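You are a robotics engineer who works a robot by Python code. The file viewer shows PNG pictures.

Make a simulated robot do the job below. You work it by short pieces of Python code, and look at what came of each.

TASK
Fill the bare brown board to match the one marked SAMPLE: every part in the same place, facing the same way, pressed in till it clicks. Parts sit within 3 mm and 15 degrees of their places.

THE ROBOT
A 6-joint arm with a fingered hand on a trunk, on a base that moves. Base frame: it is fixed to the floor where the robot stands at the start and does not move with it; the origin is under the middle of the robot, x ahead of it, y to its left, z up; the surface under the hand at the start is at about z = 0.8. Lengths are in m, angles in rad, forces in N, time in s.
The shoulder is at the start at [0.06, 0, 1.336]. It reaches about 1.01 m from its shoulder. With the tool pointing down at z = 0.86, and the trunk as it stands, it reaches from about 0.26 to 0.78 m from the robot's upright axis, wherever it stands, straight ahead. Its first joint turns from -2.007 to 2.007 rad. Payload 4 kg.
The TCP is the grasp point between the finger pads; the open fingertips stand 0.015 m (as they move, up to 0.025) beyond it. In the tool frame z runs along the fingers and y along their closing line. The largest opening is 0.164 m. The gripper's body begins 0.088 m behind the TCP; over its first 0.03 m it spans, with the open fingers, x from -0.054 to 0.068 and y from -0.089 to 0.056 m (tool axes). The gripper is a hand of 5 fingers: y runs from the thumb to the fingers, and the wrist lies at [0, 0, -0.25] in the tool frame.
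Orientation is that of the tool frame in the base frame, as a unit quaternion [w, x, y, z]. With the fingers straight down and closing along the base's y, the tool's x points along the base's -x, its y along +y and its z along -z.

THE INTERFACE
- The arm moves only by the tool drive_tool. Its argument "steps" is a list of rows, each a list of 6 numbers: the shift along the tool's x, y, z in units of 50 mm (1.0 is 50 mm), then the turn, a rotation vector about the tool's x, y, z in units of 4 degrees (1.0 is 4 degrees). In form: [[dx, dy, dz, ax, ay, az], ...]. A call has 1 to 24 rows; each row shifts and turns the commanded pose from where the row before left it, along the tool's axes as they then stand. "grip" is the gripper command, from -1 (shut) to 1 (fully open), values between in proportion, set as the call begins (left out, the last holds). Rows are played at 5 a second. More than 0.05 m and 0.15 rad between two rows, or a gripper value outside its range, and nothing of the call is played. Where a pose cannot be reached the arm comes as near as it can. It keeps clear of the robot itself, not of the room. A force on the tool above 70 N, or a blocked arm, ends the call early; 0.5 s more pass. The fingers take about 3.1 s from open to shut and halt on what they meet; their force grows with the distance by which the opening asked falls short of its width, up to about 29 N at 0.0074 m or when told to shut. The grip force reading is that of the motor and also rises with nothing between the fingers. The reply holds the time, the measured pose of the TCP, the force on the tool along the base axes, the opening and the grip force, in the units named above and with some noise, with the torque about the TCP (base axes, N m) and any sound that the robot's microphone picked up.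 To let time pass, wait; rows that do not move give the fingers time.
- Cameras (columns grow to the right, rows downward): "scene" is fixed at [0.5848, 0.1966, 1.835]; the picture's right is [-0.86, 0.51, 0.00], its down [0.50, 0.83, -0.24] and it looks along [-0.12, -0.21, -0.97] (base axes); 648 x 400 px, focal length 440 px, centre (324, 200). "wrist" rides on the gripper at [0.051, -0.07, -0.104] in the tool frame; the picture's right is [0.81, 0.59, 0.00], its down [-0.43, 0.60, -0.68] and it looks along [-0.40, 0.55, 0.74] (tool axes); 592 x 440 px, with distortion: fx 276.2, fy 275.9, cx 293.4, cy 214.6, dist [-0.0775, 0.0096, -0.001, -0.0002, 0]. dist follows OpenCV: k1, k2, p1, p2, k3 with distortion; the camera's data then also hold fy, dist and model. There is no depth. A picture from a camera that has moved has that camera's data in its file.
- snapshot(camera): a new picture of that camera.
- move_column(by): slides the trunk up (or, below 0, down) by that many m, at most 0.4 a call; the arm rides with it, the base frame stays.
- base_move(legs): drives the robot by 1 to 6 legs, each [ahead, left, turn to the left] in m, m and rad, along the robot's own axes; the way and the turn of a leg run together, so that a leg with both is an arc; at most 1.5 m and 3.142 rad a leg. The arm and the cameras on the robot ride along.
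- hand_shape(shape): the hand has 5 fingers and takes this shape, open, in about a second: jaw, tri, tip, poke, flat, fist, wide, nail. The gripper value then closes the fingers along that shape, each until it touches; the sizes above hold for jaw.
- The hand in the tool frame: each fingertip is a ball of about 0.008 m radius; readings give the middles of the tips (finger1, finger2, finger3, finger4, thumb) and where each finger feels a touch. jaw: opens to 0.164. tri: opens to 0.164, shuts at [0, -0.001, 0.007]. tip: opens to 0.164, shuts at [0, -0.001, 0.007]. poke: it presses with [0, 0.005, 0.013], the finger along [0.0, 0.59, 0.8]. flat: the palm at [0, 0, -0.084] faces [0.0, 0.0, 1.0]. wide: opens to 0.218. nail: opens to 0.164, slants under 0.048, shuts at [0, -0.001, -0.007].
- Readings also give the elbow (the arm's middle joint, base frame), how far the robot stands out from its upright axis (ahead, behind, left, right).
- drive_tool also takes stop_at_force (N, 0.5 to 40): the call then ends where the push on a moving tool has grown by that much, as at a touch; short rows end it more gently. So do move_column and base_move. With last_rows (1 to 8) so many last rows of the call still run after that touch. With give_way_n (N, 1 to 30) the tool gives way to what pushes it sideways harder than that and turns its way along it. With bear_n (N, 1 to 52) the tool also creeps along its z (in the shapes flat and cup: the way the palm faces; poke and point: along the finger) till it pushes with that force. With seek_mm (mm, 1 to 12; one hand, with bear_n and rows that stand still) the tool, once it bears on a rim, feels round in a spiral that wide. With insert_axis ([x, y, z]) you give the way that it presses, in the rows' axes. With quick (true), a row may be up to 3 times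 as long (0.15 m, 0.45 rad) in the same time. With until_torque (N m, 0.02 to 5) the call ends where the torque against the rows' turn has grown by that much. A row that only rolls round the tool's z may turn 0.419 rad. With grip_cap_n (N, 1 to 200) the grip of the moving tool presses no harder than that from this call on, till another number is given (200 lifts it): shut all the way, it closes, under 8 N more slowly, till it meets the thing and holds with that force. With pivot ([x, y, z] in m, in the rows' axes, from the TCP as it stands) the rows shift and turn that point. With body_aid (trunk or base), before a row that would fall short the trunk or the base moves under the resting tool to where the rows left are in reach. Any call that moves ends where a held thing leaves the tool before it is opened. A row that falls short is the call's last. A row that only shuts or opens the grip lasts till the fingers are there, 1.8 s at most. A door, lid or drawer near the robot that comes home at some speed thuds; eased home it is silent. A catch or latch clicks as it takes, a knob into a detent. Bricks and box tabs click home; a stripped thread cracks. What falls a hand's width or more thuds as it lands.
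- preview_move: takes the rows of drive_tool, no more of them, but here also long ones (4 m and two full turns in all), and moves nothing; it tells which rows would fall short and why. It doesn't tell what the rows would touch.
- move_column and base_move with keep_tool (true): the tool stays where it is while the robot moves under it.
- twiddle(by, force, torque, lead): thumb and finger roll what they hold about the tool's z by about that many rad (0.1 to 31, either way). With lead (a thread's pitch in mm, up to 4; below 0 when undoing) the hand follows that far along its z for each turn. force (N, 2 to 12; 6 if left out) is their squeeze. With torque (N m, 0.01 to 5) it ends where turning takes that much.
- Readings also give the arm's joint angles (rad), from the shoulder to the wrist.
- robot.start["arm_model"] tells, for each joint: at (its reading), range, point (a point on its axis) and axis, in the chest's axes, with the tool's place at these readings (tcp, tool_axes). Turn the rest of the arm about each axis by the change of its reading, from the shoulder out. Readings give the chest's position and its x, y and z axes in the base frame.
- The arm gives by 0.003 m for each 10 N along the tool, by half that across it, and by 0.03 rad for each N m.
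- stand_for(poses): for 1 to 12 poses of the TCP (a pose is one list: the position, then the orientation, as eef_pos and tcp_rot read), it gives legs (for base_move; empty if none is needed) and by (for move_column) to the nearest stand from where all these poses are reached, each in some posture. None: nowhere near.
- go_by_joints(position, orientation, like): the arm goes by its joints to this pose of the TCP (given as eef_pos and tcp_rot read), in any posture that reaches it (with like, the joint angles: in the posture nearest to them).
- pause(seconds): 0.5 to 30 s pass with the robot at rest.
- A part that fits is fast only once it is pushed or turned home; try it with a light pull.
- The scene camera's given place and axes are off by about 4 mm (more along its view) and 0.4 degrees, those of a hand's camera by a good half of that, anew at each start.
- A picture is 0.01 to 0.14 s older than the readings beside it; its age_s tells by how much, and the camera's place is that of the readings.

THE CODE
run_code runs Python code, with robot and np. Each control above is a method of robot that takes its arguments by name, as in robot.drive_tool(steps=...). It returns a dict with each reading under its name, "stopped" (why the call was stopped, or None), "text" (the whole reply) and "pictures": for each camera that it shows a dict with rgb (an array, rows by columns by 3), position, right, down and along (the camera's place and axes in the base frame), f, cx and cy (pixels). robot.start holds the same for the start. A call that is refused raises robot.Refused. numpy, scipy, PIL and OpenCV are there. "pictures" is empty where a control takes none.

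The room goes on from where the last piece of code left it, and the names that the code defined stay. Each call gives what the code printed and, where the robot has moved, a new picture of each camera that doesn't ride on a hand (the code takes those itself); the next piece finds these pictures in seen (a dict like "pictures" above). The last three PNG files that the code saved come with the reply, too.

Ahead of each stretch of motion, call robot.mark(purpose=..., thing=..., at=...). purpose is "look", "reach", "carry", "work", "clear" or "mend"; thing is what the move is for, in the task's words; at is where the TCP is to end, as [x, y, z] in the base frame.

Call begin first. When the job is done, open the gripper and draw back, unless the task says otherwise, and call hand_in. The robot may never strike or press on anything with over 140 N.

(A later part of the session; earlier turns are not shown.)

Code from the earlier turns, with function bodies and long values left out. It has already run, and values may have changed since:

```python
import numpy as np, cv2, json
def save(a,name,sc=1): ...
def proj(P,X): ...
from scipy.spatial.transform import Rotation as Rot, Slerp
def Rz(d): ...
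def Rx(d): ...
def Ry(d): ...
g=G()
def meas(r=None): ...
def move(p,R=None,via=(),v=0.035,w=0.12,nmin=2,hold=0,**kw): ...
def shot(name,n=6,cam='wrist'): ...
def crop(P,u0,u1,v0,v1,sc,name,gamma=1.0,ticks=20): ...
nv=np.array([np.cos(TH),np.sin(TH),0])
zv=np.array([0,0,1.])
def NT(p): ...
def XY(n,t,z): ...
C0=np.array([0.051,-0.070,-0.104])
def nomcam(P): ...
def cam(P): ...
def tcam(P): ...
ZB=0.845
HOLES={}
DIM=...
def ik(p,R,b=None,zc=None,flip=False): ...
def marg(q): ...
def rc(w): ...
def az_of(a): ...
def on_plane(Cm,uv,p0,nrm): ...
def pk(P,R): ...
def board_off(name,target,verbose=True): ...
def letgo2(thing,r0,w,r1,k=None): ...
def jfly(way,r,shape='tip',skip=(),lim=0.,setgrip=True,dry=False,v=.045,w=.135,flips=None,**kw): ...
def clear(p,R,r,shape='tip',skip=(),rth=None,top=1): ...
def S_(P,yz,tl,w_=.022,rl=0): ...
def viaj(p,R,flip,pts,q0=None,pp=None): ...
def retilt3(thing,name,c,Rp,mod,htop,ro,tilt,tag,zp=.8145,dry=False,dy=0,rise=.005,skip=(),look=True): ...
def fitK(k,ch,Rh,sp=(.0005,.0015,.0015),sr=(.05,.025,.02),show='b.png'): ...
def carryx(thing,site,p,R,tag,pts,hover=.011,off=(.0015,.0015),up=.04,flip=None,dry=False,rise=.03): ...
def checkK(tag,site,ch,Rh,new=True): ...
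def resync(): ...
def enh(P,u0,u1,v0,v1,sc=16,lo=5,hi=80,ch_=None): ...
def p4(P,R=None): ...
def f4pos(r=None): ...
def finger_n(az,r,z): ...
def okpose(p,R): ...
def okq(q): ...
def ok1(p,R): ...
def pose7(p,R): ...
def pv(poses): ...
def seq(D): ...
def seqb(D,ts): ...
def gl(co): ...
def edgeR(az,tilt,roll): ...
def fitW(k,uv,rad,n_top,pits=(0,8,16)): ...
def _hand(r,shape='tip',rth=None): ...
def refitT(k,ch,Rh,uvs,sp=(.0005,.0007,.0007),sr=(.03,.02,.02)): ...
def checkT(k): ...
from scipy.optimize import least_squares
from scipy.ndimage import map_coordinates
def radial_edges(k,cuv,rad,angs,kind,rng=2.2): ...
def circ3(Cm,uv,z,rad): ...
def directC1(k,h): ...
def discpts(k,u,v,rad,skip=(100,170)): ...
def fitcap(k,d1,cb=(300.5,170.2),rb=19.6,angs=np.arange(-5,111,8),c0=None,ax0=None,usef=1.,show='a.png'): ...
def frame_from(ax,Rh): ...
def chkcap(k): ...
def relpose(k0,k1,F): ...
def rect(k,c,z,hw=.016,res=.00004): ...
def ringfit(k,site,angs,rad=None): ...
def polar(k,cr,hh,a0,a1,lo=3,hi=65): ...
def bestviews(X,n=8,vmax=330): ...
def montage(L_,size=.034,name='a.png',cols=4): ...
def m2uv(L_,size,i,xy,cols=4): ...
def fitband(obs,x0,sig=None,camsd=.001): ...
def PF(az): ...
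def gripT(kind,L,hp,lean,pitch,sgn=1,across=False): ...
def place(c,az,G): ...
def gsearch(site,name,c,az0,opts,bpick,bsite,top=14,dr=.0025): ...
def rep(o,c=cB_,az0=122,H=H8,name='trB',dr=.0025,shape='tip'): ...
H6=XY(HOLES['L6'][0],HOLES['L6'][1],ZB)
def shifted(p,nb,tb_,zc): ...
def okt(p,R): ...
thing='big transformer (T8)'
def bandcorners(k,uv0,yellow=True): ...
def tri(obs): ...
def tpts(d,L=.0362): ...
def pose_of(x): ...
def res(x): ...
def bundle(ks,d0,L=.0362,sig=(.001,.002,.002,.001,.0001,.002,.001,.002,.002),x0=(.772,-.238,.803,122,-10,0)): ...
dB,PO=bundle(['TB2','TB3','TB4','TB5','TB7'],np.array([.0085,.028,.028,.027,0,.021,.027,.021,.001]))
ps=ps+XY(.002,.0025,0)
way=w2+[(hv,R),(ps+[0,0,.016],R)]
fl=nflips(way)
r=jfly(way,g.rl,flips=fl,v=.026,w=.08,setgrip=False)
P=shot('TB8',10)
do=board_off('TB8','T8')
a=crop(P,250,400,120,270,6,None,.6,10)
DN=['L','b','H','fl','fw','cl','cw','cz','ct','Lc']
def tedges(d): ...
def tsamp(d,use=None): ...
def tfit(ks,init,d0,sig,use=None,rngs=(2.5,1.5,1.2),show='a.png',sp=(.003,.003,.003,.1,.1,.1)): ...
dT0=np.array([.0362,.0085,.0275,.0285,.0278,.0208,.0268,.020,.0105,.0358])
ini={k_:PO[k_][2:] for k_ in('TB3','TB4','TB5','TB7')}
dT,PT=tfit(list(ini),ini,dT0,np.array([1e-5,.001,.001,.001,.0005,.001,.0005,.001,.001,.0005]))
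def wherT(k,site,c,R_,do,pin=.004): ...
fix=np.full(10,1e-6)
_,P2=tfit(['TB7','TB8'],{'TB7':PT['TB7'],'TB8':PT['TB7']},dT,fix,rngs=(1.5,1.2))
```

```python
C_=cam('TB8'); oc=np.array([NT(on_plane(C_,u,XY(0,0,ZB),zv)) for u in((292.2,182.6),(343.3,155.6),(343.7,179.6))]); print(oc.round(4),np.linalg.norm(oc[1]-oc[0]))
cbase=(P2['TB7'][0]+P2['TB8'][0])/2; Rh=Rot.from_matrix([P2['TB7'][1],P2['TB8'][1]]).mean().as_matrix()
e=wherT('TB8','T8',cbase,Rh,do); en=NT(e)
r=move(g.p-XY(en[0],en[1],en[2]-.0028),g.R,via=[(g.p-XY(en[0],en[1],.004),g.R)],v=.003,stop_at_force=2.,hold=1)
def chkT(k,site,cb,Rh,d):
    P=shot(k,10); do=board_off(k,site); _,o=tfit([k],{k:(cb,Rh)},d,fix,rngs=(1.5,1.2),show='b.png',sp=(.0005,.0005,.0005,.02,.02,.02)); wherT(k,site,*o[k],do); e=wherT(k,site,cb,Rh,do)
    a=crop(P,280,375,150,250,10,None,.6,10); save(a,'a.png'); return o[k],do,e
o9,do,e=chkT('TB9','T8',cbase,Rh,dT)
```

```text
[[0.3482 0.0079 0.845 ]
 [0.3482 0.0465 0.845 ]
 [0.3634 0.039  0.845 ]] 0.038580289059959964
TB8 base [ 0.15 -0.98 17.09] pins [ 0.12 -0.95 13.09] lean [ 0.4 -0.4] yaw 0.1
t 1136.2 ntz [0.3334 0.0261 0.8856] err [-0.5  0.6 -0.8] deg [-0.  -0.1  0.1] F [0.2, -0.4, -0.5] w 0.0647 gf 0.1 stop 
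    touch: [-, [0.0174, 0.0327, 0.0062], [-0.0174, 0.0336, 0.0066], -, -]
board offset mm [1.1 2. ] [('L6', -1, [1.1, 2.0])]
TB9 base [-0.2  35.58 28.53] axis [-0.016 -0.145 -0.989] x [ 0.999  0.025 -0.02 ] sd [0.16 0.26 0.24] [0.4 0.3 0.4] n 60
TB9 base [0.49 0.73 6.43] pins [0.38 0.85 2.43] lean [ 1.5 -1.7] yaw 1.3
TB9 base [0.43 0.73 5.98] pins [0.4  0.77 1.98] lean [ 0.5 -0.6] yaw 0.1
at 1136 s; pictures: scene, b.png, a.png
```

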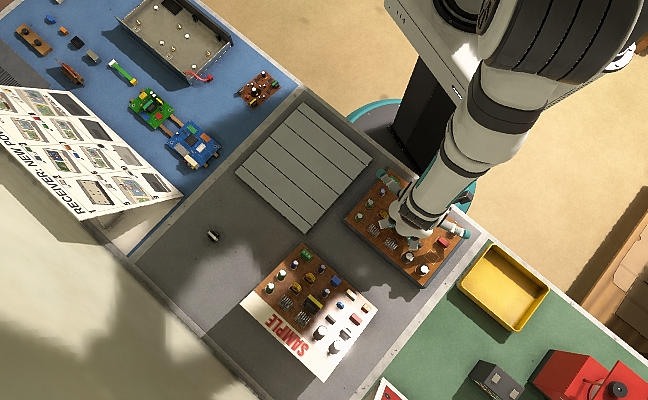

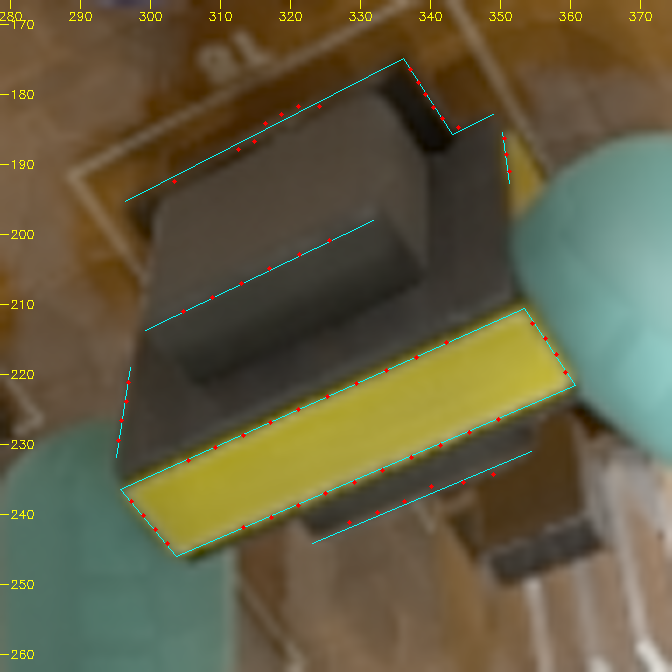

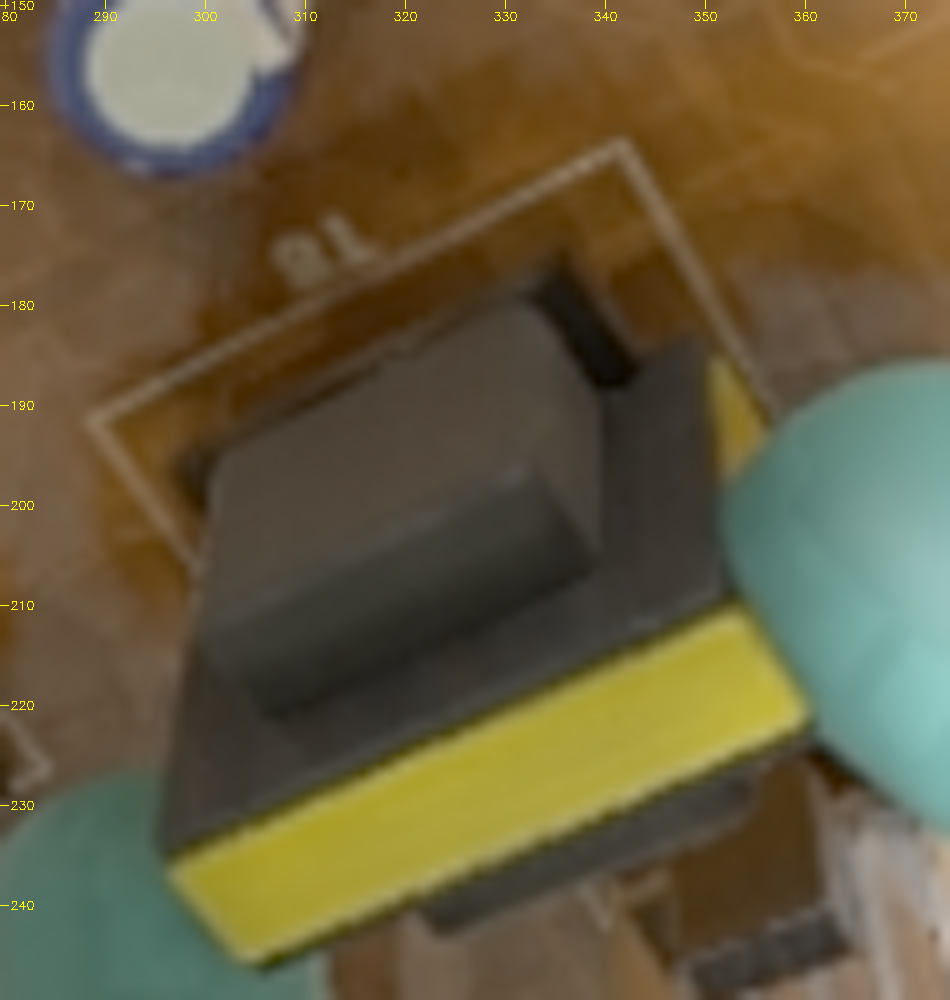

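```python
def outline_fit(k,site,hl,hw,do,sides=(('n',-1,(-.8,.8)),('t',1,(-.9,.2)),('t',-1,(-.9,-.45))),verbose=True):
    C=cam(k); A=g.pics[k]['avg'].astype(np.float32).sum(-1); c=np.array(HOLES[site][:2])+NT(do)[:2]; rows=[]; rhs=[]
    for ax,sg,(f0,f1) in sides:
        ss=np.arange(-.0014,.00141,.00002)
        for f in np.linspace(f0,f1,8):
            pr=0
            for e in(-.0005,0,.0005):
                X=np.array([XY(c[0]+sg*hw+s_,c[1]+f*hl+e,ZB) if ax=='n' else XY(c[0]+f*hw+e,c[1]+sg*hl+s_,ZB) for s_ in ss]); uv=proj(C,X); pr=pr+map_coordinates(A,[uv[:,1],uv[:,0]],order=3)
            j=pr.argmax()
            if 3<j<len(ss)-4: rows.append([1,0,-f*hl,sg*hw] if ax=='n' else [0,1,f*hw,sg*hl]); rhs.append(ss[j])
    M=np.array(rows); y=np.array(rhs); s=least_squares(lambda x:np.r_[(M@x-y)/.0001,x[3]/.004],np.zeros(4),loss='soft_l1',x_scale=[1e-3,1e-3,.01,.01]); 
    if verbose: print('outline d',(s.x[:2]*1e3).round(2),'rot',round(np.degrees(s.x[2]),2),'scale',round(s.x[3],4),'n',len(y),'res',np.abs(s.fun).mean().round(2))
    return do+XY(s.x[0],s.x[1],0),np.degrees(s.x[2])
print(outline_fit('TB8','T8',.0193,.0152,board_off('TB8','T8')))
do9,rot9=outline_fit('TB9','T8',.0193,.0152,do); print(NT(do9)*1e3)
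wherT('TB9','T8',*o9,do9); wherT('TB9','T8',cbase,Rh,do9)
P=shot('TB9b',20); _,o=tfit(['TB9b'],{'TB9b':o9},dT,fix,use=[0,1,2,3,4,5,6,7,8],rngs=(1.2,1.),show='b.png',sp=(.0005,.0005,.0005,.03,.03,.03)); wherT('TB9b','T8',*o['TB9b'],do9)
save(enh(dict(rgb=P['avg']),283,365,158,250,11,1,80),'a.png')
```

```text
board offset mm [1.8  1.91] [('T8', 1, [1.8, 1.9]), ('L6', -1, [1.8, 2.0])]
outline d [-0.17 -0.16] rot -0.27 scale -0.0032 n 24 res 0.36
(array([0.001 , 0.0022, 0.    ]), np.float64(-0.2728455496300351))
outline d [-0.24  0.08] rot -0.22 scale -0.0088 n 22 res 0.42
[0.8552 2.0751 0.    ]
TB9 base [0.73 0.66 6.43] pins [0.62 0.78 2.43] lean [ 1.5 -1.7] yaw 1.3
TB9 base [0.68 0.65 5.98] pins [0.65 0.69 1.98] lean [ 0.5 -0.6] yaw 0.1
TB9b base [-0.32 36.05 28.41] axis [-0.012 -0.163 -0.987] x [ 1.     0.026 -0.016] sd [0.15 0.21 0.26] [0.3 0.3 0.4] n 46
TB9b base [1.23 0.56 6.46] pins [1.19 0.67 2.46] lean [ 0.5 -1.6] yaw 1.3
at 1136 s; pictures: b.png, a.png
```

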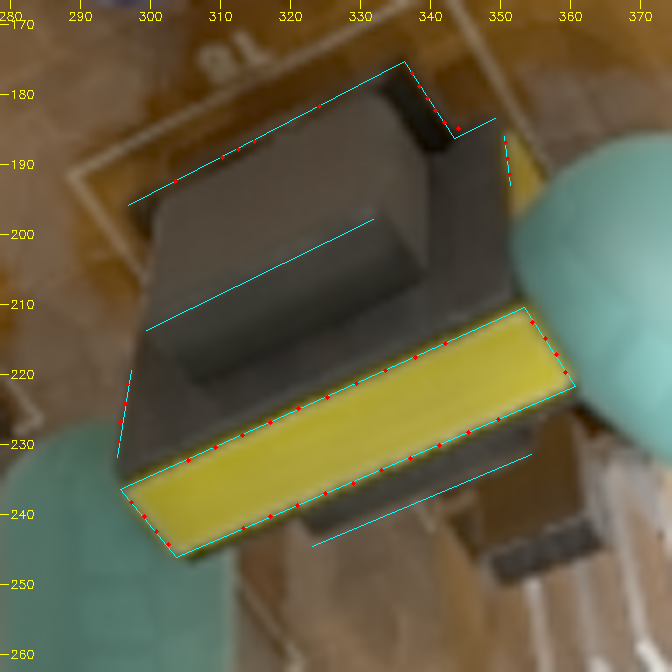

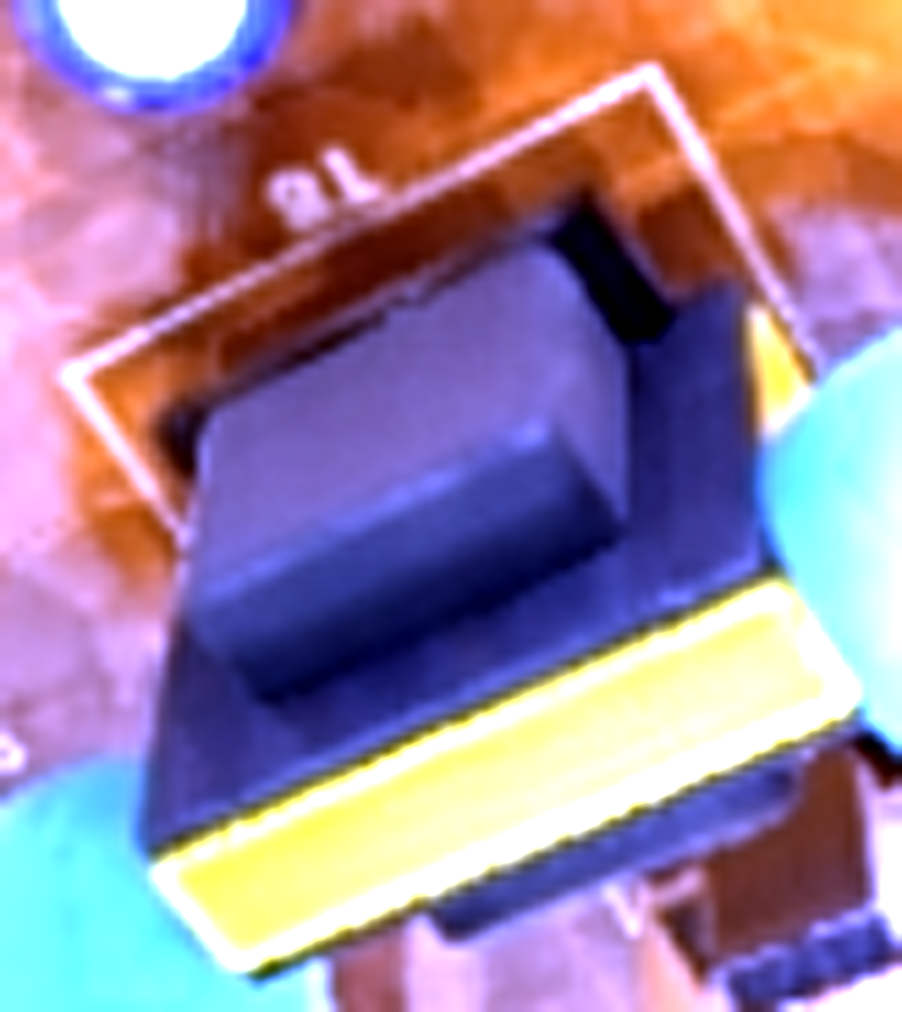

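```python
cbase=(o9[0]+o['TB9b'][0])/2; Rh=Rot.from_matrix([o9[1],o['TB9b'][1]]).mean().as_matrix()
pin_t=cbase-Rh[:,2]*.004; Rn=Rz(-1.3)@Rot.from_rotvec(nv*np.radians(-1.)).as_matrix()@g.R
print('lean after',np.degrees(NT(Rn@Rh[:,2])[:2]).round(1),'before',np.degrees(NT(g.R@Rh[:,2])[:2]).round(1))
pn=g.p+g.R@pin_t-Rn@pin_t+XY(-.0008,-.0007,-.0008)
r=move(pn,Rn,v=.002,w=.02,stop_at_force=1.5,hold=1)
def chkT(k,site,cb,Rh,d,hl,hw,use=(0,1,2,3,4,5,6,7,8,9,10),**kw):
    P=shot(k,16); do=board_off(k,site); do,rot=outline_fit(k,site,hl,hw,do,**kw); _,o=tfit([k],{k:(cb,Rh)},d,fix,use=use,rngs=(1.3,1.),show='b.png',sp=(.0004,.0004,.0004,.02,.02,.02)); wherT(k,site,*o[k],do); e=wherT(k,site,cb,Rh,do)
    return o[k],do,e
o10,do,e=chkT('TB10','T8',cbase,Rh,dT,.0193,.0152)
```

```text
lean after [ 0.9 -0.7] before [ 0.9 -1.7]
t 1137.5 ntz [0.3315 0.0266 0.8846] err [-1.4  0.2 -1. ] deg [-0.1  0.1  0.2] F [-0.2, 0.4, 0.5] w 0.0641 gf 0.0 stop 
    touch: [-, [0.0179, 0.0324, 0.0064], [-0.0178, 0.0329, 0.0074], -, -]
board offset mm [0.7 2.6] [('L6', -1, [0.7, 2.6])]
outline d [-0.2  -0.12] rot -0.19 scale -0.0087 n 23 res 0.36
TB10 base [-0.1  35.76 28.66] axis [-0.006 -0.155 -0.988] x [ 1.     0.026 -0.01 ] sd [0.15 0.22 0.22] [0.3 0.3 0.4] n 60
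TB10 base [-0.55 -0.37  5.26] pins [-0.61 -0.35  1.27] lean [ 0.9 -0.2] yaw 0.3
TB10 base [-0.46 -0.52  5.44] pins [-0.52 -0.48  1.44] lean [ 1.  -0.6] yaw 0.2
at 1137 s; pictures: scene, b.png
```

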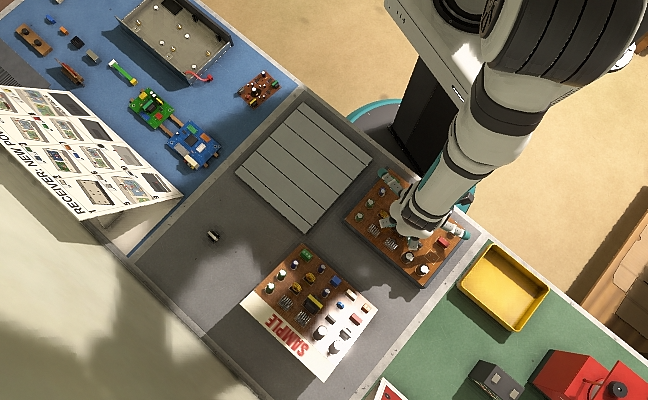

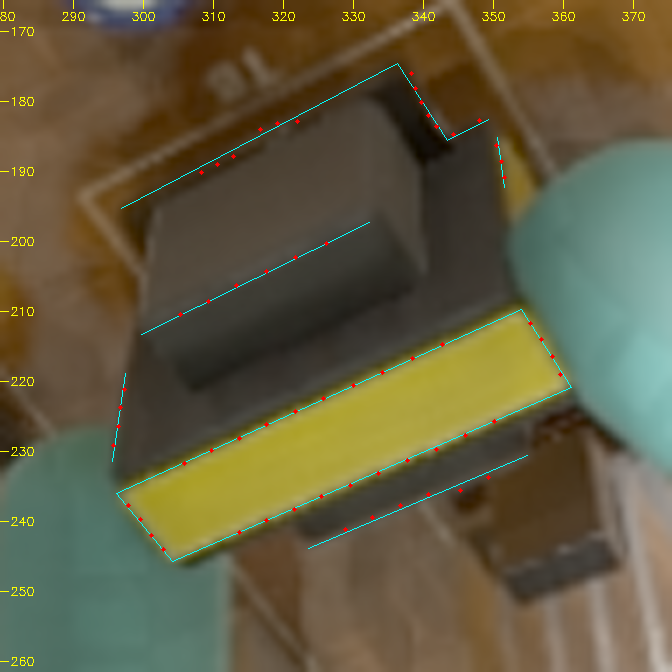

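```python
robot.mark(purpose='work',thing=thing,at=list(ps))
r=move(g.p+XY(.0004,.0002,-.0022),g.R,v=.001,stop_at_force=1.5,hold=3)
o11,do,e=chkT('TB11','T8',o10[0],o10[1],dT,.0193,.0152)
```

```text
t 1139.0 ntz [0.333  0.0264 0.8844] err [-0.2  0.   1. ] deg [-0.2  0.2 -0.2] F [0.5, 0.3, -0.6] w 0.0632 gf 0.1 stop 
    mean force: [-0.06, -0.1, -0.59]
    touch: [-, [0.018, 0.0317, 0.0075], [-0.0171, 0.0327, 0.0067], -, -]
board offset mm [2.2 2.5] [('L6', -1, [2.2, 2.5])]
outline d [-0.36 -0.69] rot -0.17 scale -0.0012 n 24 res 0.3
TB11 base [-0.09 35.92 28.78] axis [-0.007 -0.167 -0.986] x [ 0.999  0.042 -0.014] sd [0.15 0.22 0.22] [0.3 0.3 0.4] n 61
TB11 base [-0.32 -0.23  4.86] pins [-0.34 -0.21  0.86] lean [ 0.3 -0.2] yaw -1.2
TB11 base [-0.46 -0.24  5.01] pins [-0.53 -0.23  1.01] lean [ 1.  -0.2] yaw -0.2
at 1139 s; pictures: scene, b.png
```

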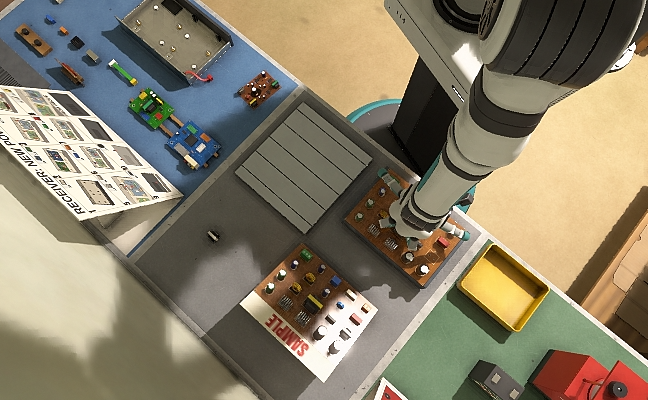

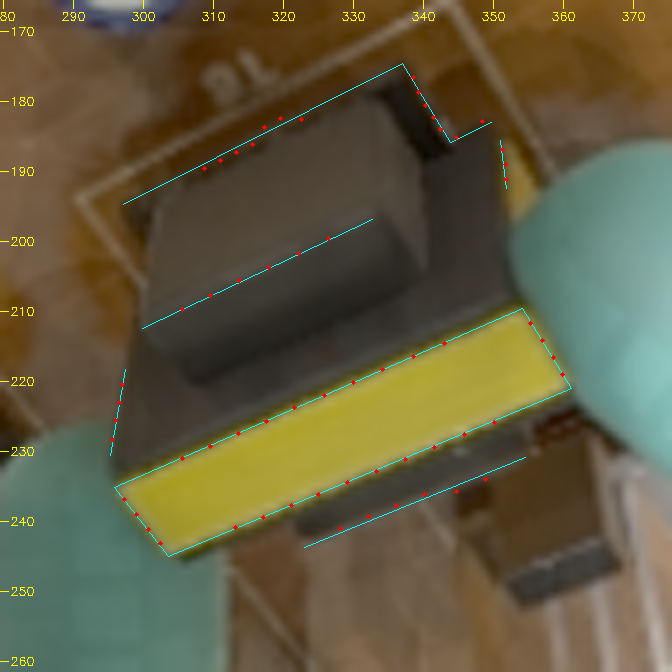

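```python
r=move(g.p+XY(.0002,0,-.0025),g.R,v=.001,stop_at_force=1.5,hold=3)
o12,do,e=chkT('TB12','T8',o11[0],o11[1],dT,.0193,.0152)
P=g.pics['TB12']; crop(P,0,592,0,440,2,'a.png',.7,40);
```

```text
t 1141.0 ntz [0.333  0.0265 0.8803] err [-0.2  0.1 -3.1] deg [-0.1  0.1 -0.2] F [0.2, 0.5, 2.1] w 0.0638 gf 0.0 stop stopped in row 7: the force on the tool changed by as much a
    mean force: [-0.01, 0.61, 0.98]
    touch: [-, [0.0181, 0.0321, 0.0079], [-0.0174, 0.0333, 0.0064], -, -]
board offset mm [1.1 1.8] [('L6', -1, [1.1, 1.8])]
outline d [-0.11  0.36] rot -0.31 scale -0.0111 n 23 res 0.39
TB12 base [-0.71 36.19 28.46] axis [ 0.014 -0.166 -0.986] x [0.999 0.048 0.006] sd [0.15 0.18 0.24] [0.3 0.3 0.4] n 60
TB12 base [ 0.94 -1.18  1.07] pins [ 0.92 -1.25 -2.93] lean [0.2 1.1] yaw -1.3
TB12 base [ 0.6  -0.56  0.8 ] pins [ 0.58 -0.55 -3.2 ] lean [ 0.2 -0.1] yaw -1.2
at 1141 s; pictures: scene, b.png, a.png
```

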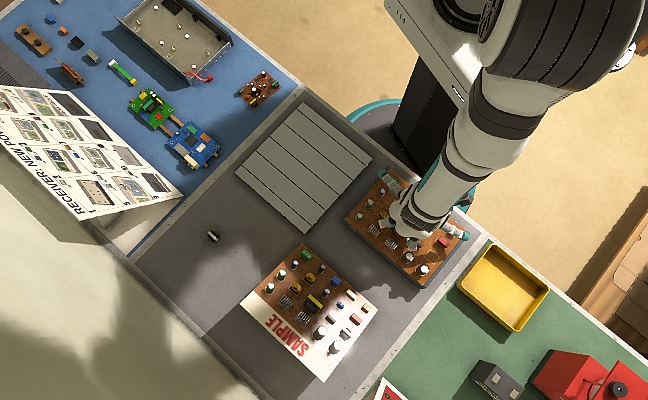

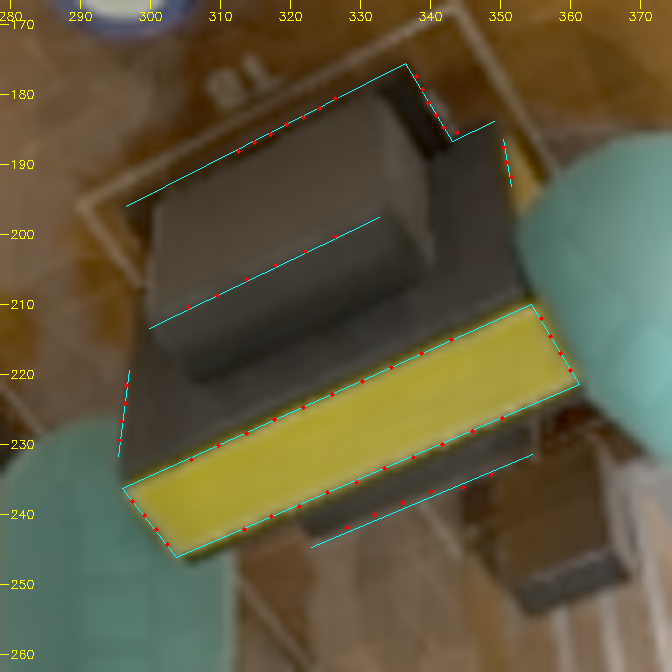

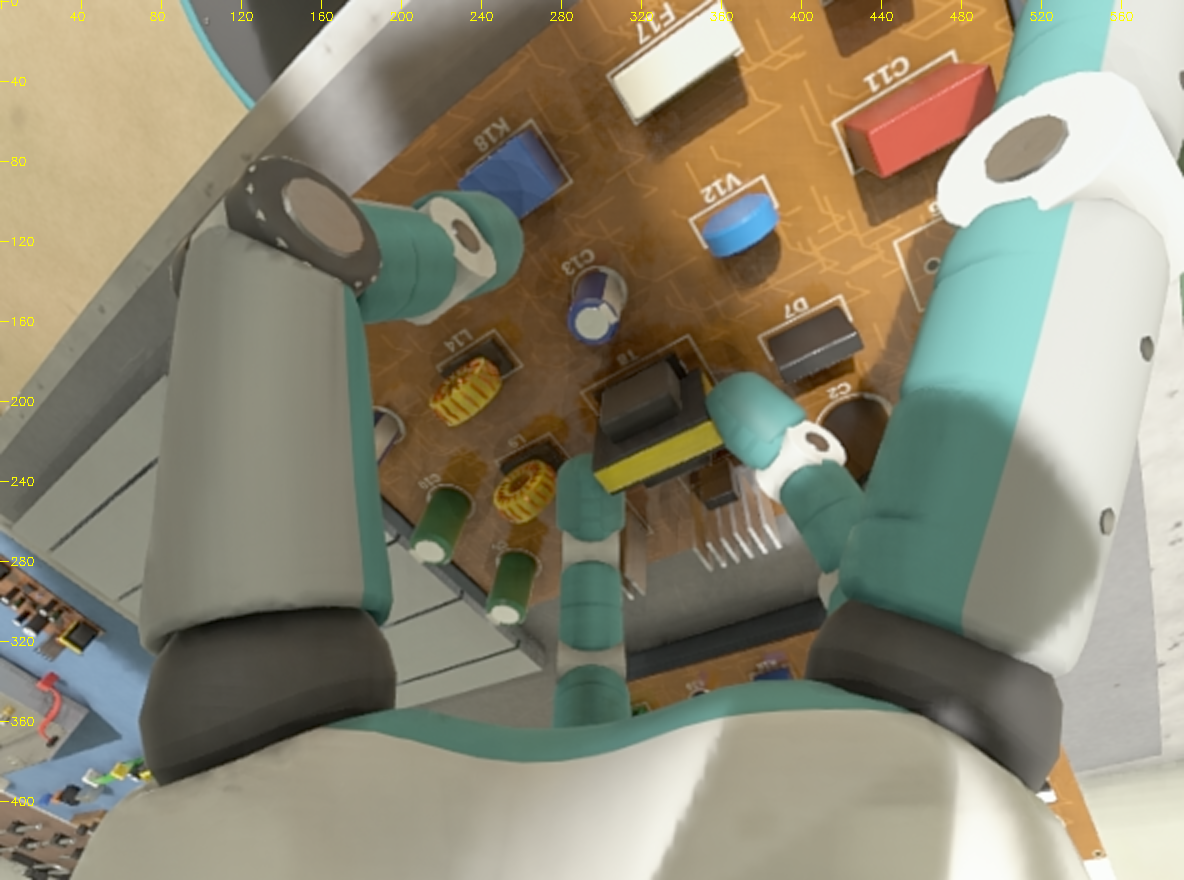

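```python
F=[(303.5,39,ZB),(316.5,63,ZB),(371,25,ZB),(416.5,62,ZB),(425,87,ZB),(477,26.5,ZB),(344.5,109,ZB),(383,88.5,ZB),(265,60.5,ZB),(285.5,90,ZB),(447,121,ZB),(465.5,132.5,ZB),(379.5,169,ZB),(421,148,ZB),(290,195.5,ZB),(344,167.5,ZB),(245,165,ZB),(260.5,184,ZB),(275,216.5,ZB),(360,93,ZB),(442,35,ZB),(327,12,ZB),(245,67,ZB),(288,131,ZB)]
for k_ in('TB8','TB9','TB10','TB11'): relpose('TB12',k_,F)
def site_corners(site,grow=.00145):
    w_,th,h=np.array(DIM[site])/1e3; n,t,_=HOLES[site]; return [XY(n+i*(th/2+grow),t+j*(w_/2+grow),ZB) for i in(-1,1) for j in(-1,1)]
C_=cam('TB12'); 
for nm_,a_,b_ in(('F17',(303.5,39),None),('V12',(344.5,109),(383,88.5)),('C11',(416.5,62),(477,26.5)),('D7',(379.5,169),(421,148)),('T8',(290,195.5),(344,167.5)),('L14',(218.5,181),(245,165))):
    if b_: X=np.array([NT(on_plane(C_,u,XY(0,0,ZB),zv)) for u in(a_,b_)]); print(nm_,'t mid-HOLE',round((X[:,1].mean()-HOLES[nm_][1])*1e3,2),'len',round(abs(X[1,1]-X[0,1])*1e3,2),'DIM',DIM[nm_],'t',HOLES[nm_][1])
```

```text
TB8 TCP vs TB12 [ 0.78 -2.01 14.99] sd [0.14 0.11 0.12] res 0.07
TB9 TCP vs TB12 [ 0.68 -0.27  4.73] sd [0.09 0.08 0.1 ] res 0.08
TB10 TCP vs TB12 [-0.72 -0.24  3.71] sd [0.08 0.07 0.09] res 0.03
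TB11 TCP vs TB12 [-0.01 -0.15  2.37] sd [0.08 0.07 0.09] res 0.03
V12 t mid-HOLE 2.81 len 20.9 DIM (17.6, 6, 19.8) t 0.07066775643181977
C11 t mid-HOLE 1.91 len 28.37 DIM (25.3, 10.2, 18.6) t 0.1146
D7 t mid-HOLE 1.97 len 24.65 DIM (22, 5.5, 18) t 0.07409750662322628
T8 t mid-HOLE 2.4 len 38.12 DIM (36, 27.5, 27.5) t 0.0253105848392655
L14 t mid-HOLE 2.54 len 21.97 DIM (21.3, 11.3, 25.4) t -0.01620641098907205
at 1141 s; pictures: none, as the robot has not moved
```

```python
sc_=35.65/36.2; dT2=dT*sc_; cb2=C0+(o11[0]-C0)*sc_; Rh=o11[1]; print(cb2)
Rn=Rz(.6)@g.R; pin_t=cb2-Rh[:,2]*.004; p0=g.p+g.R@pin_t-Rn@pin_t
robot.mark(purpose='mend',thing=thing,at=list(ps))
r=move(p0+XY(.001,0,.002),Rn,via=[(p0+[0,0,.0022],Rn)],v=.001,hold=2)
o13,do,e=chkT('TB13','T8',cb2,Rh,dT2,.0192,.01512); relpose('TB12','TB13',F)
```

```text
[0.0007 0.0343 0.0268]
t 1142.5 ntz [0.3345 0.026  0.8827] err [ 0.4 -0.   0.4] deg [-0.3  0.  -0.2] F [0.1, -0.7, -0.9] w 0.0641 gf 0.1 stop 
    mean force: [-0.29, 0.17, -0.42]
    touch: [-, [0.0184, 0.0318, 0.0072], [-0.0173, 0.0322, 0.0057], -, -]
board offset mm [2.5 1.8] [('L6', -1, [2.5, 1.8])]
outline d [-0.27 -0.19] rot -0.31 scale -0.0007 n 23 res 0.32
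TB13 base [ 0.09 33.9  26.67] axis [ 0.005 -0.146 -0.989] x [1.    0.023 0.002] sd [0.15 0.21 0.22] [0.3 0.3 0.4] n 59
TB13 base [-0.9  -0.07  5.59] pins [-1.   -0.11  1.59] lean [1.5 0.7] yaw 0.6
TB13 base [-0.52  0.54  5.42] pins [-0.54  0.54  1.42] lean [ 0.3 -0.1] yaw -0.7
TB13 TCP vs TB12 [ 0.66 -0.15  1.51] sd [0.07 0.06 0.09] res 0.03
at 1143 s; pictures: scene, b.png
```

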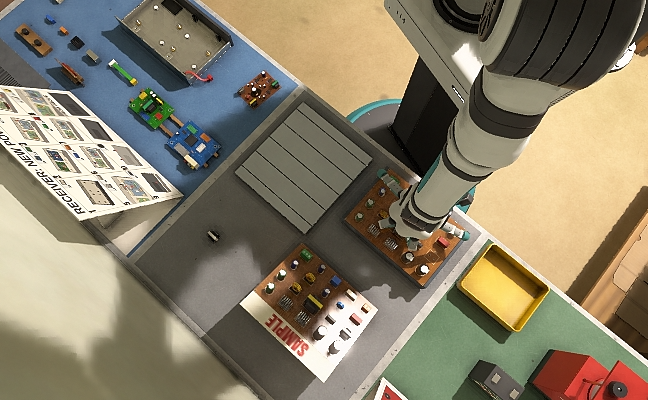

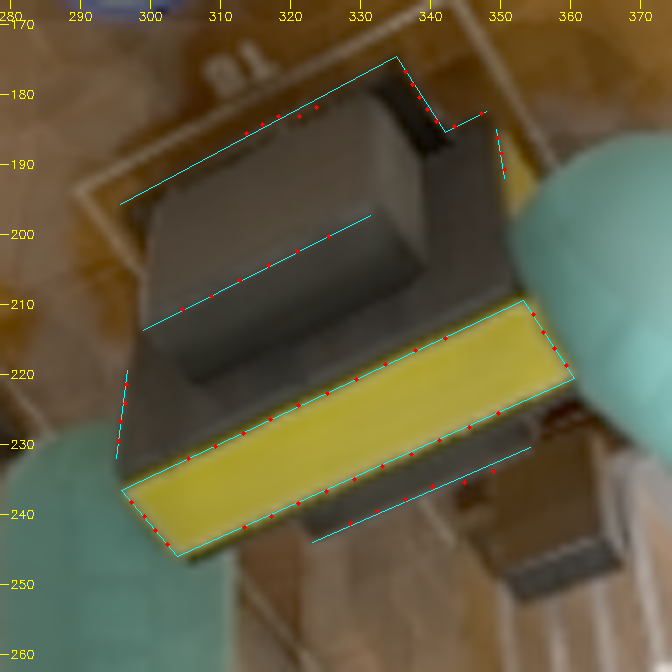

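```python
robot.mark(purpose='work',thing=thing,at=list(ps))
r=move(g.p+XY(.0004,0,-.0055),g.R,via=[(g.p+XY(.0004,0,-.0003),g.R)],v=.001,stop_at_force=3,hold=2); print('SNAP' if 'snap' in r['text'] else 'no snap')
o14,do,e=chkT('TB14',"T8",o13[0],o13[1],dT2,.0192,.01512); relpose('TB12','TB14',F)
```

```text
t 1144.8 ntz [0.3347 0.0275 0.8777] err [-0.1  1.4  0.9] deg [-0.2  0.1 -0.3] F [-0.5, 0.5, 1.2] w 0.0632 gf 0.1 stop 
    mean force: [-0.3, 0.71, 1.43]
    touch: [-, [0.0177, 0.0327, 0.0069], [-0.0179, 0.0317, 0.007], -, -]
no snap
board offset mm [0.9 2.9] [('L6', -1, [0.9, 2.9])]
outline d [-0.1   0.47] rot -0.41 scale -0.0062 n 21 res 1.01
TB14 base [ 0.3  33.52 26.82] axis [ 0.011 -0.138 -0.99 ] x [0.999 0.042 0.005] sd [0.15 0.26 0.22] [0.4 0.3 0.5] n 59
TB14 base [ 0.52 -0.09  0.61] pins [ 0.4  -0.15 -3.38] lean [1.7 0.9] yaw -0.5
TB14 base [ 0.93 -0.28  0.7 ] pins [ 0.84 -0.32 -3.3 ] lean [1.3 0.6] yaw 0.6
TB14 TCP vs TB12 [ 1.95 -0.15 -2.72] sd [0.07 0.06 0.08] res 0.04
at 1145 s; pictures: scene, b.png
```

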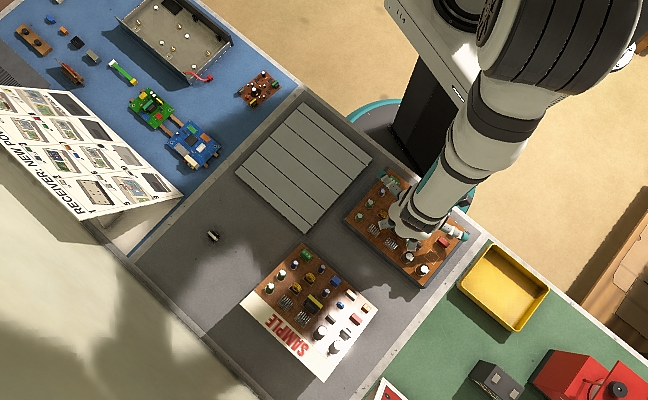

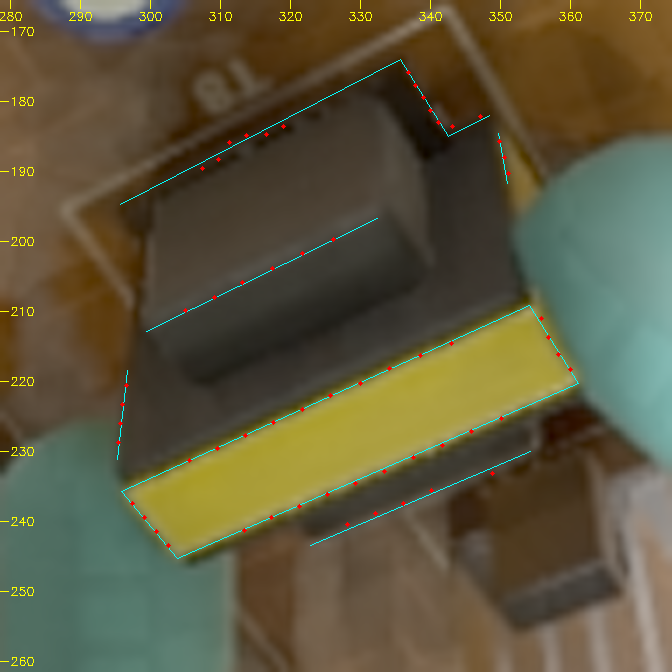

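```python
r=move(g.p+XY(-.0003,0,-.006),g.R,v=.0012,stop_at_force=6,hold=2); print('SNAP' if 'snap' in r['text'] else 'no snap'); print(r['fingertips'])
o15,do,e=chkT('TB15',"T8",o14[0],o14[1],dT2,.0192,.01512); relpose('TB12','TB15',F)
```

```text
t 1146.4 ntz [0.3328 0.0254 0.8759] err [-1.3 -1.2 -0.9] deg [-0.2 -0.1 -0.3] F [-0.8, -0.2, 3.7] w 0.064 gf 0.0 stop stopped in row 6: the force on the tool changed by as much a
    touch: [-, [0.0179, 0.0319, 0.0058], [-0.0176, 0.0327, 0.0064], -, -]
    heard: snap
SNAP
[[0.1135, -0.0358, -0.0106], [0.0238, 0.0329, 0.0056], [-0.0237, 0.0328, 0.0061], [-0.11, -0.0357, -0.0084], [-0.0006, -0.0395, 0.0062]]
Traceback (most recent call last):
  File "code613", line 2, in <module>
    o15,do,e=chkT('TB15',"T8",o14[0],o14[1],dT2,.0192,.01512); relpose('TB12','TB15',F)
             ~~~~^^^^^^^^^^^^^^^^^^^^^^^^^^^^^^^^^^^^^^^^^^^^
  File "code607", line 7, in chkT
    P=shot(k,16); do=board_off(k,site); do,rot=outline_fit(k,site,hl,hw,do,**kw); _,o=tfit([k],{k:(cb,Rh)},d,fix,use=use,rngs=(1.3,1.),show='b.png',sp=(.0004,.0004,.0004,.02,.02,.02)); wherT(k,site,*o[k],do); e=wherT(k,site,cb,Rh,do)
                     ~~~~~~~~~^^^^^^^^
  File "code127", line 12, in board_off
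    o=np.array([x[2] for x in out]); dd=np.linalg.norm(o[:,None]-o[None],axis=2); ok=dd[(dd<.0011).sum(1).argmax()]<.0013
                                        ~~~~~~~~~~~~~~^^^^^^^^^^^^^^^^^^^^^^^^^^
numpy.exceptions.AxisError: axis 2 is out of bounds for array of dimension 2
at 1146 s; pictures: scene
```

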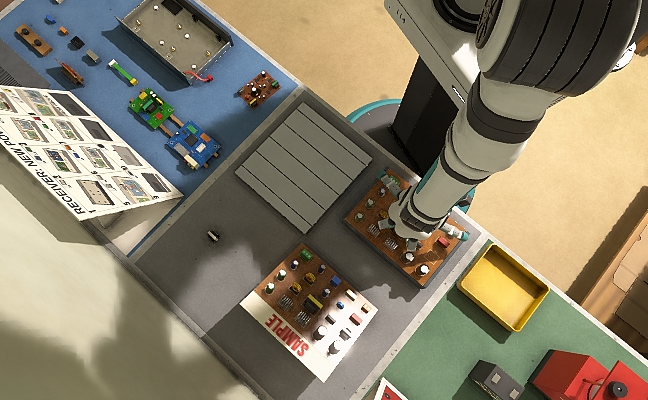

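```python
DIM['T8']=(35.6,27.3,27); r=letgo2(thing,g.rl,.0356,rc(.0356+.004),'T8')
P=shot('TB16',6); crop(P,250,400,140,280,6,'a.png',.6,10);
```

```text
t 1147.5 ntz [0.3313 0.0268 0.8784] err [0.9 1.9 1.1] deg [-0.2 -0.1 -0.3] F [-1.6, -0.6, 1.8] w 0.0696 gf 0.1 stop 
    mean force: [-0.42, -0.64, 2.65]
    touch: [-, [0.0183, 0.0343, 0.0079], [-0.0181, 0.0361, 0.0069], -, -]
t 1148.8 ntz [0.329  0.0264 0.8772] err [ 1.3  1.7 -1. ] deg [-0.1  0.  -0.3] F [-0.5, -0.3, 0.1] w 0.0753 gf 0.1 stop 
    mean force: [-0.68, -0.59, 0.15]
    touch: [-, [0.0178, 0.0374, 0.006], [-0.0178, 0.0378, 0.0064], -, -]
t 1149.5 ntz [0.328  0.0256 0.8787] err [1.  0.7 0.4] deg [-0.2  0.1 -0.3] F [-0.1, -0.9, 0.2] w 0.0786 gf 0.0 stop 
    mean force: [0.11, 0.34, -0.06]
x [26.7 27.3] want 27.8 free no pop
at 1150 s; pictures: scene, a.png
```

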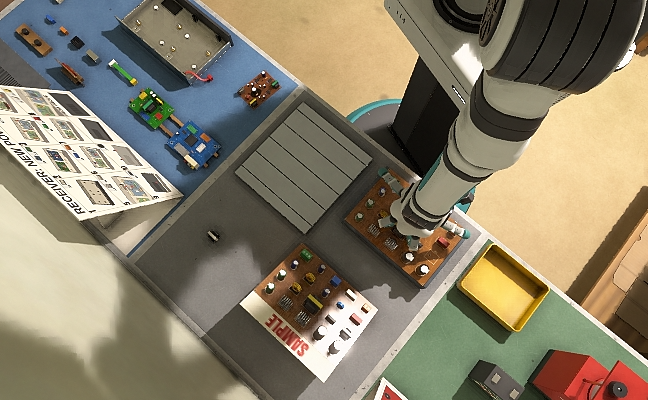

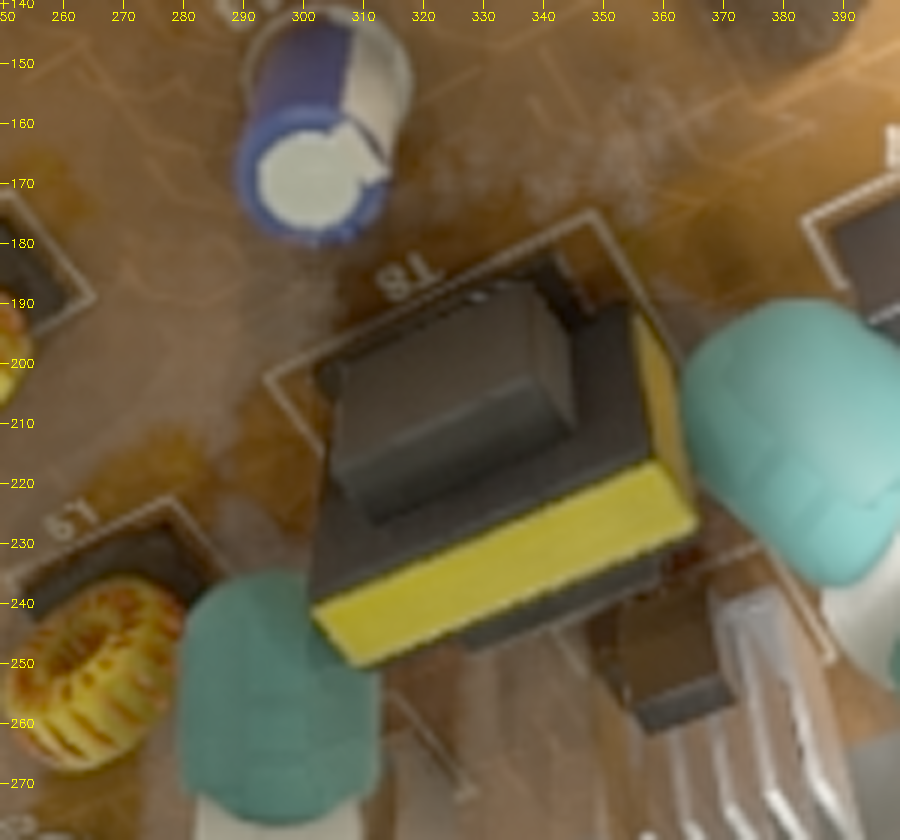

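```python
DIM['L6']=(24.3,19,19.4); cS_=XY(.655,-.296,.804)
for k_ in('TB8','D5'):
    try:
        for hl,hw in((.0139,.0109),): print(k_,outline_fit(k_,'L6',hl,hw,board_off(k_,'L6',False),sides=(('n',-1,(-.8,.8)),('t',1,(-.8,.8)),('t',-1,(-.8,.8)),('n',1,(-.8,.8)))))
    except Exception as ex: print(ex)
save(rect('D5',np.array(HOLES['L6'][:2])+NT(board_off('D5','L6',False))[:2],ZB,.02,.00005),'a.png')
def gtrip(r,yc,hp,ln,pt):
    R=Ry(pt)@Rx(ln)@np.array([[0,1.,0],[1,0,0],[0,0,-1]]); return np.array([0,0,hp])-R@[0,yc,.007],R,r
print(gripT('trip',.025,.015,0,0)[1])
for ln in(0,3,6,9):
  for pt in(-9,-6,-3,0):
    G=gtrip(.0193,.001,.0135,ln,pt); p,R=place(H6,270,G); p2,R2=place(cS_,268,G)
    print(ln,pt,'site',clear(p,R,.019,'trip'),clear(p,R,.023,'tip'),'pick',clear(p2,R2,.019,'trip',skip=('ltrS',)),clear(p2,R2,.024,'tip',skip=('ltrS',)),[ik(p,R,flip=f).round(2)[4:].tolist() for f in(False,True)])
for ln in(5,10,15):
    G=gripT('sc',.0243,.0145,ln,0); p,R=place(H6,90,G); p2,R2=place(cS_,88,G); print('sc',ln,clear(p,R,G[2],top=2),clear(p,R,G[2]+.0025,top=2),clear(p2,R2,G[2]+.005,skip=('ltrS',)),round(marg(ik(p,R)),2),round(marg(ik(p2,R2)),2),ok1(p,R))
```

```text
outline d [-0.21  0.81] rot 0.39 scale 0.0165 n 21 res 2.32
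TB8 (array([0.0007, 0.0032, 0.    ]), np.float64(0.39071064157108776))
outline d [-0.07  0.03] rot -0.26 scale -0.0355 n 32 res 4.55
D5 (array([0.0003, 0.0039, 0.    ]), np.float64(-0.25779020214521303))
[[ 0.  1.  0.]
 [ 1.  0.  0.]
 [ 0.  0. -1.]]
0 -9 site (3.4, 'holder', 'th') (2.7, 'holder', 'th') pick (7.4, 'table', 'th') (6.6, 'table', 'th') [[-0.37, 0.31, 2.7], [2.77, -0.31, -0.44]]
0 -6 site (3.9, 'bC2', 'f2') (1.1, 'bC2', 'f2') pick (8.4, 'table', 'th') (7.9, 'table', 'th') [[-0.31, 0.25, 2.63], [2.83, -0.25, -0.51]]
0 -3 site (2.5, 'bC2', 'f2') (-0.6, 'bC2', 'f2') pick (9.5, 'table', 'th') (9.2, 'table', 'th') [[-0.21, 0.19, 2.51], [2.93, -0.19, -0.63]]
0 0 site (1.5, 'bC2', 'f2') (-2.1, 'bC2', 'f2') pick (10.5, 'table', 'f2') (10.5, 'table', 'f2') [[0.0, 0.13, 2.27], [0.0, -0.13, -0.87]]
3 -9 site (2.0, 'holder', 'f4') (2.7, 'holder', 'th') pick (7.4, 'table', 'th') (6.6, 'table', 'th') [[-0.56, 0.28, 2.91], [2.58, -0.28, -0.23]]
3 -6 site (3.7, 'holder', 'f4') (2.7, 'bC2', 'f2') pick (8.4, 'table', 'th') (7.9, 'table', 'th') [[-0.56, 0.21, 2.89], [2.58, -0.21, -0.25]]
3 -3 site (3.7, 'bC2', 'f2') (0.9, 'bC2', 'f2') pick (9.5, 'table', 'th') (9.2, 'table', 'th') [[-0.54, 0.14, 2.86], [2.6, -0.14, -0.28]]
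3 0 site (2.4, 'bC2', 'f2') (-0.8, 'bC2', 'f2') pick (9.9, 'table', 'f3') (9.8, 'table', 'f3') [[-0.48, 0.08, 2.77], [2.66, -0.08, -0.37]]
6 -9 site (-3.1, 'holder', 'f4') (2.7, 'holder', 'th') pick (3.5, 'table', 'f4') (6.6, 'table', 'th') [[-0.79, 0.26, -3.12], [2.35, -0.26, 0.02]]
6 -6 site (-1.5, 'holder', 'f4') (4.0, 'holder', 'th') pick (5.3, 'table', 'f4') (7.9, 'table', 'th') [[-0.88, 0.19, -3.05], [2.26, -0.19, 0.09]]
6 -3 site (0.3, 'holder', 'f4') (2.6, 'bC2', 'f2') pick (7.0, 'table', 'f4') (9.2, 'table', 'th') [[-1.05, 0.13, -2.9], [2.09, -0.13, 0.24]]
6 0 site (2.0, 'holder', 'f4') (0.8, 'bC2', 'f2') pick (8.8, 'table', 'f4') (9.0, 'table', 'f3') [[-1.49, 0.07, -2.48], [1.65, -0.07, 0.66]]
9 -9 site (-7.7, 'holder', 'f4') (2.7, 'holder', 'th') pick (-1.8, 'table', 'f4') (4.5, 'table', 'f4') [[-1.05, 0.26, -2.85], [2.1, -0.26, 0.3]]
9 -6 site (-6.5, 'holder', 'f4') (4.0, 'holder', 'th') pick (-0.1, 'table', 'f4') (6.4, 'table', 'f4') [[-1.23, 0.2, -2.68], [1.92, -0.2, 0.46]]
9 -3 site (-4.9, 'holder', 'f4') (4.3, 'bC2', 'f2') pick (1.7, 'table', 'f4') (8.4, 'table', 'f4') [[-1.53, 0.15, -2.39], [1.61, -0.15, 0.75]]
9 0 site (-3.2, 'holder', 'f4') (2.5, 'bC2', 'f2') pick (3.5, 'table', 'f4') (8.3, 'table', 'f3') [[1.11, -0.12, 1.23], [-2.03, 0.12, -1.91]]
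sc 5 [(1.0, 'bD7', 'f3'), (1.5, 'bJ16', 'th')] [(-0.7, 'bJ16', 'th'), (-0.1, 'bD7', 'f3')] (11.1, 'table', 'f2') 0.43 0.73 .
sc 10 [(1.0, 'bD7', 'f3'), (3.8, 'bC2', 'f3')] [(-0.1, 'bD7', 'f3'), (2.6, 'bC2', 'f3')] (10.8, 'table', 'f2') 0.48 0.58 .
sc 15 [(1.0, 'bD7', 'f3'), (1.3, 'bC2', 'f3')] [(-0.2, 'bC2', 'f3'), (-0.1, 'bD7', 'f3')] (10.5, 'table', 'f2') 0.54 0.43 .
at 1150 s; pictures: scene, a.png
```

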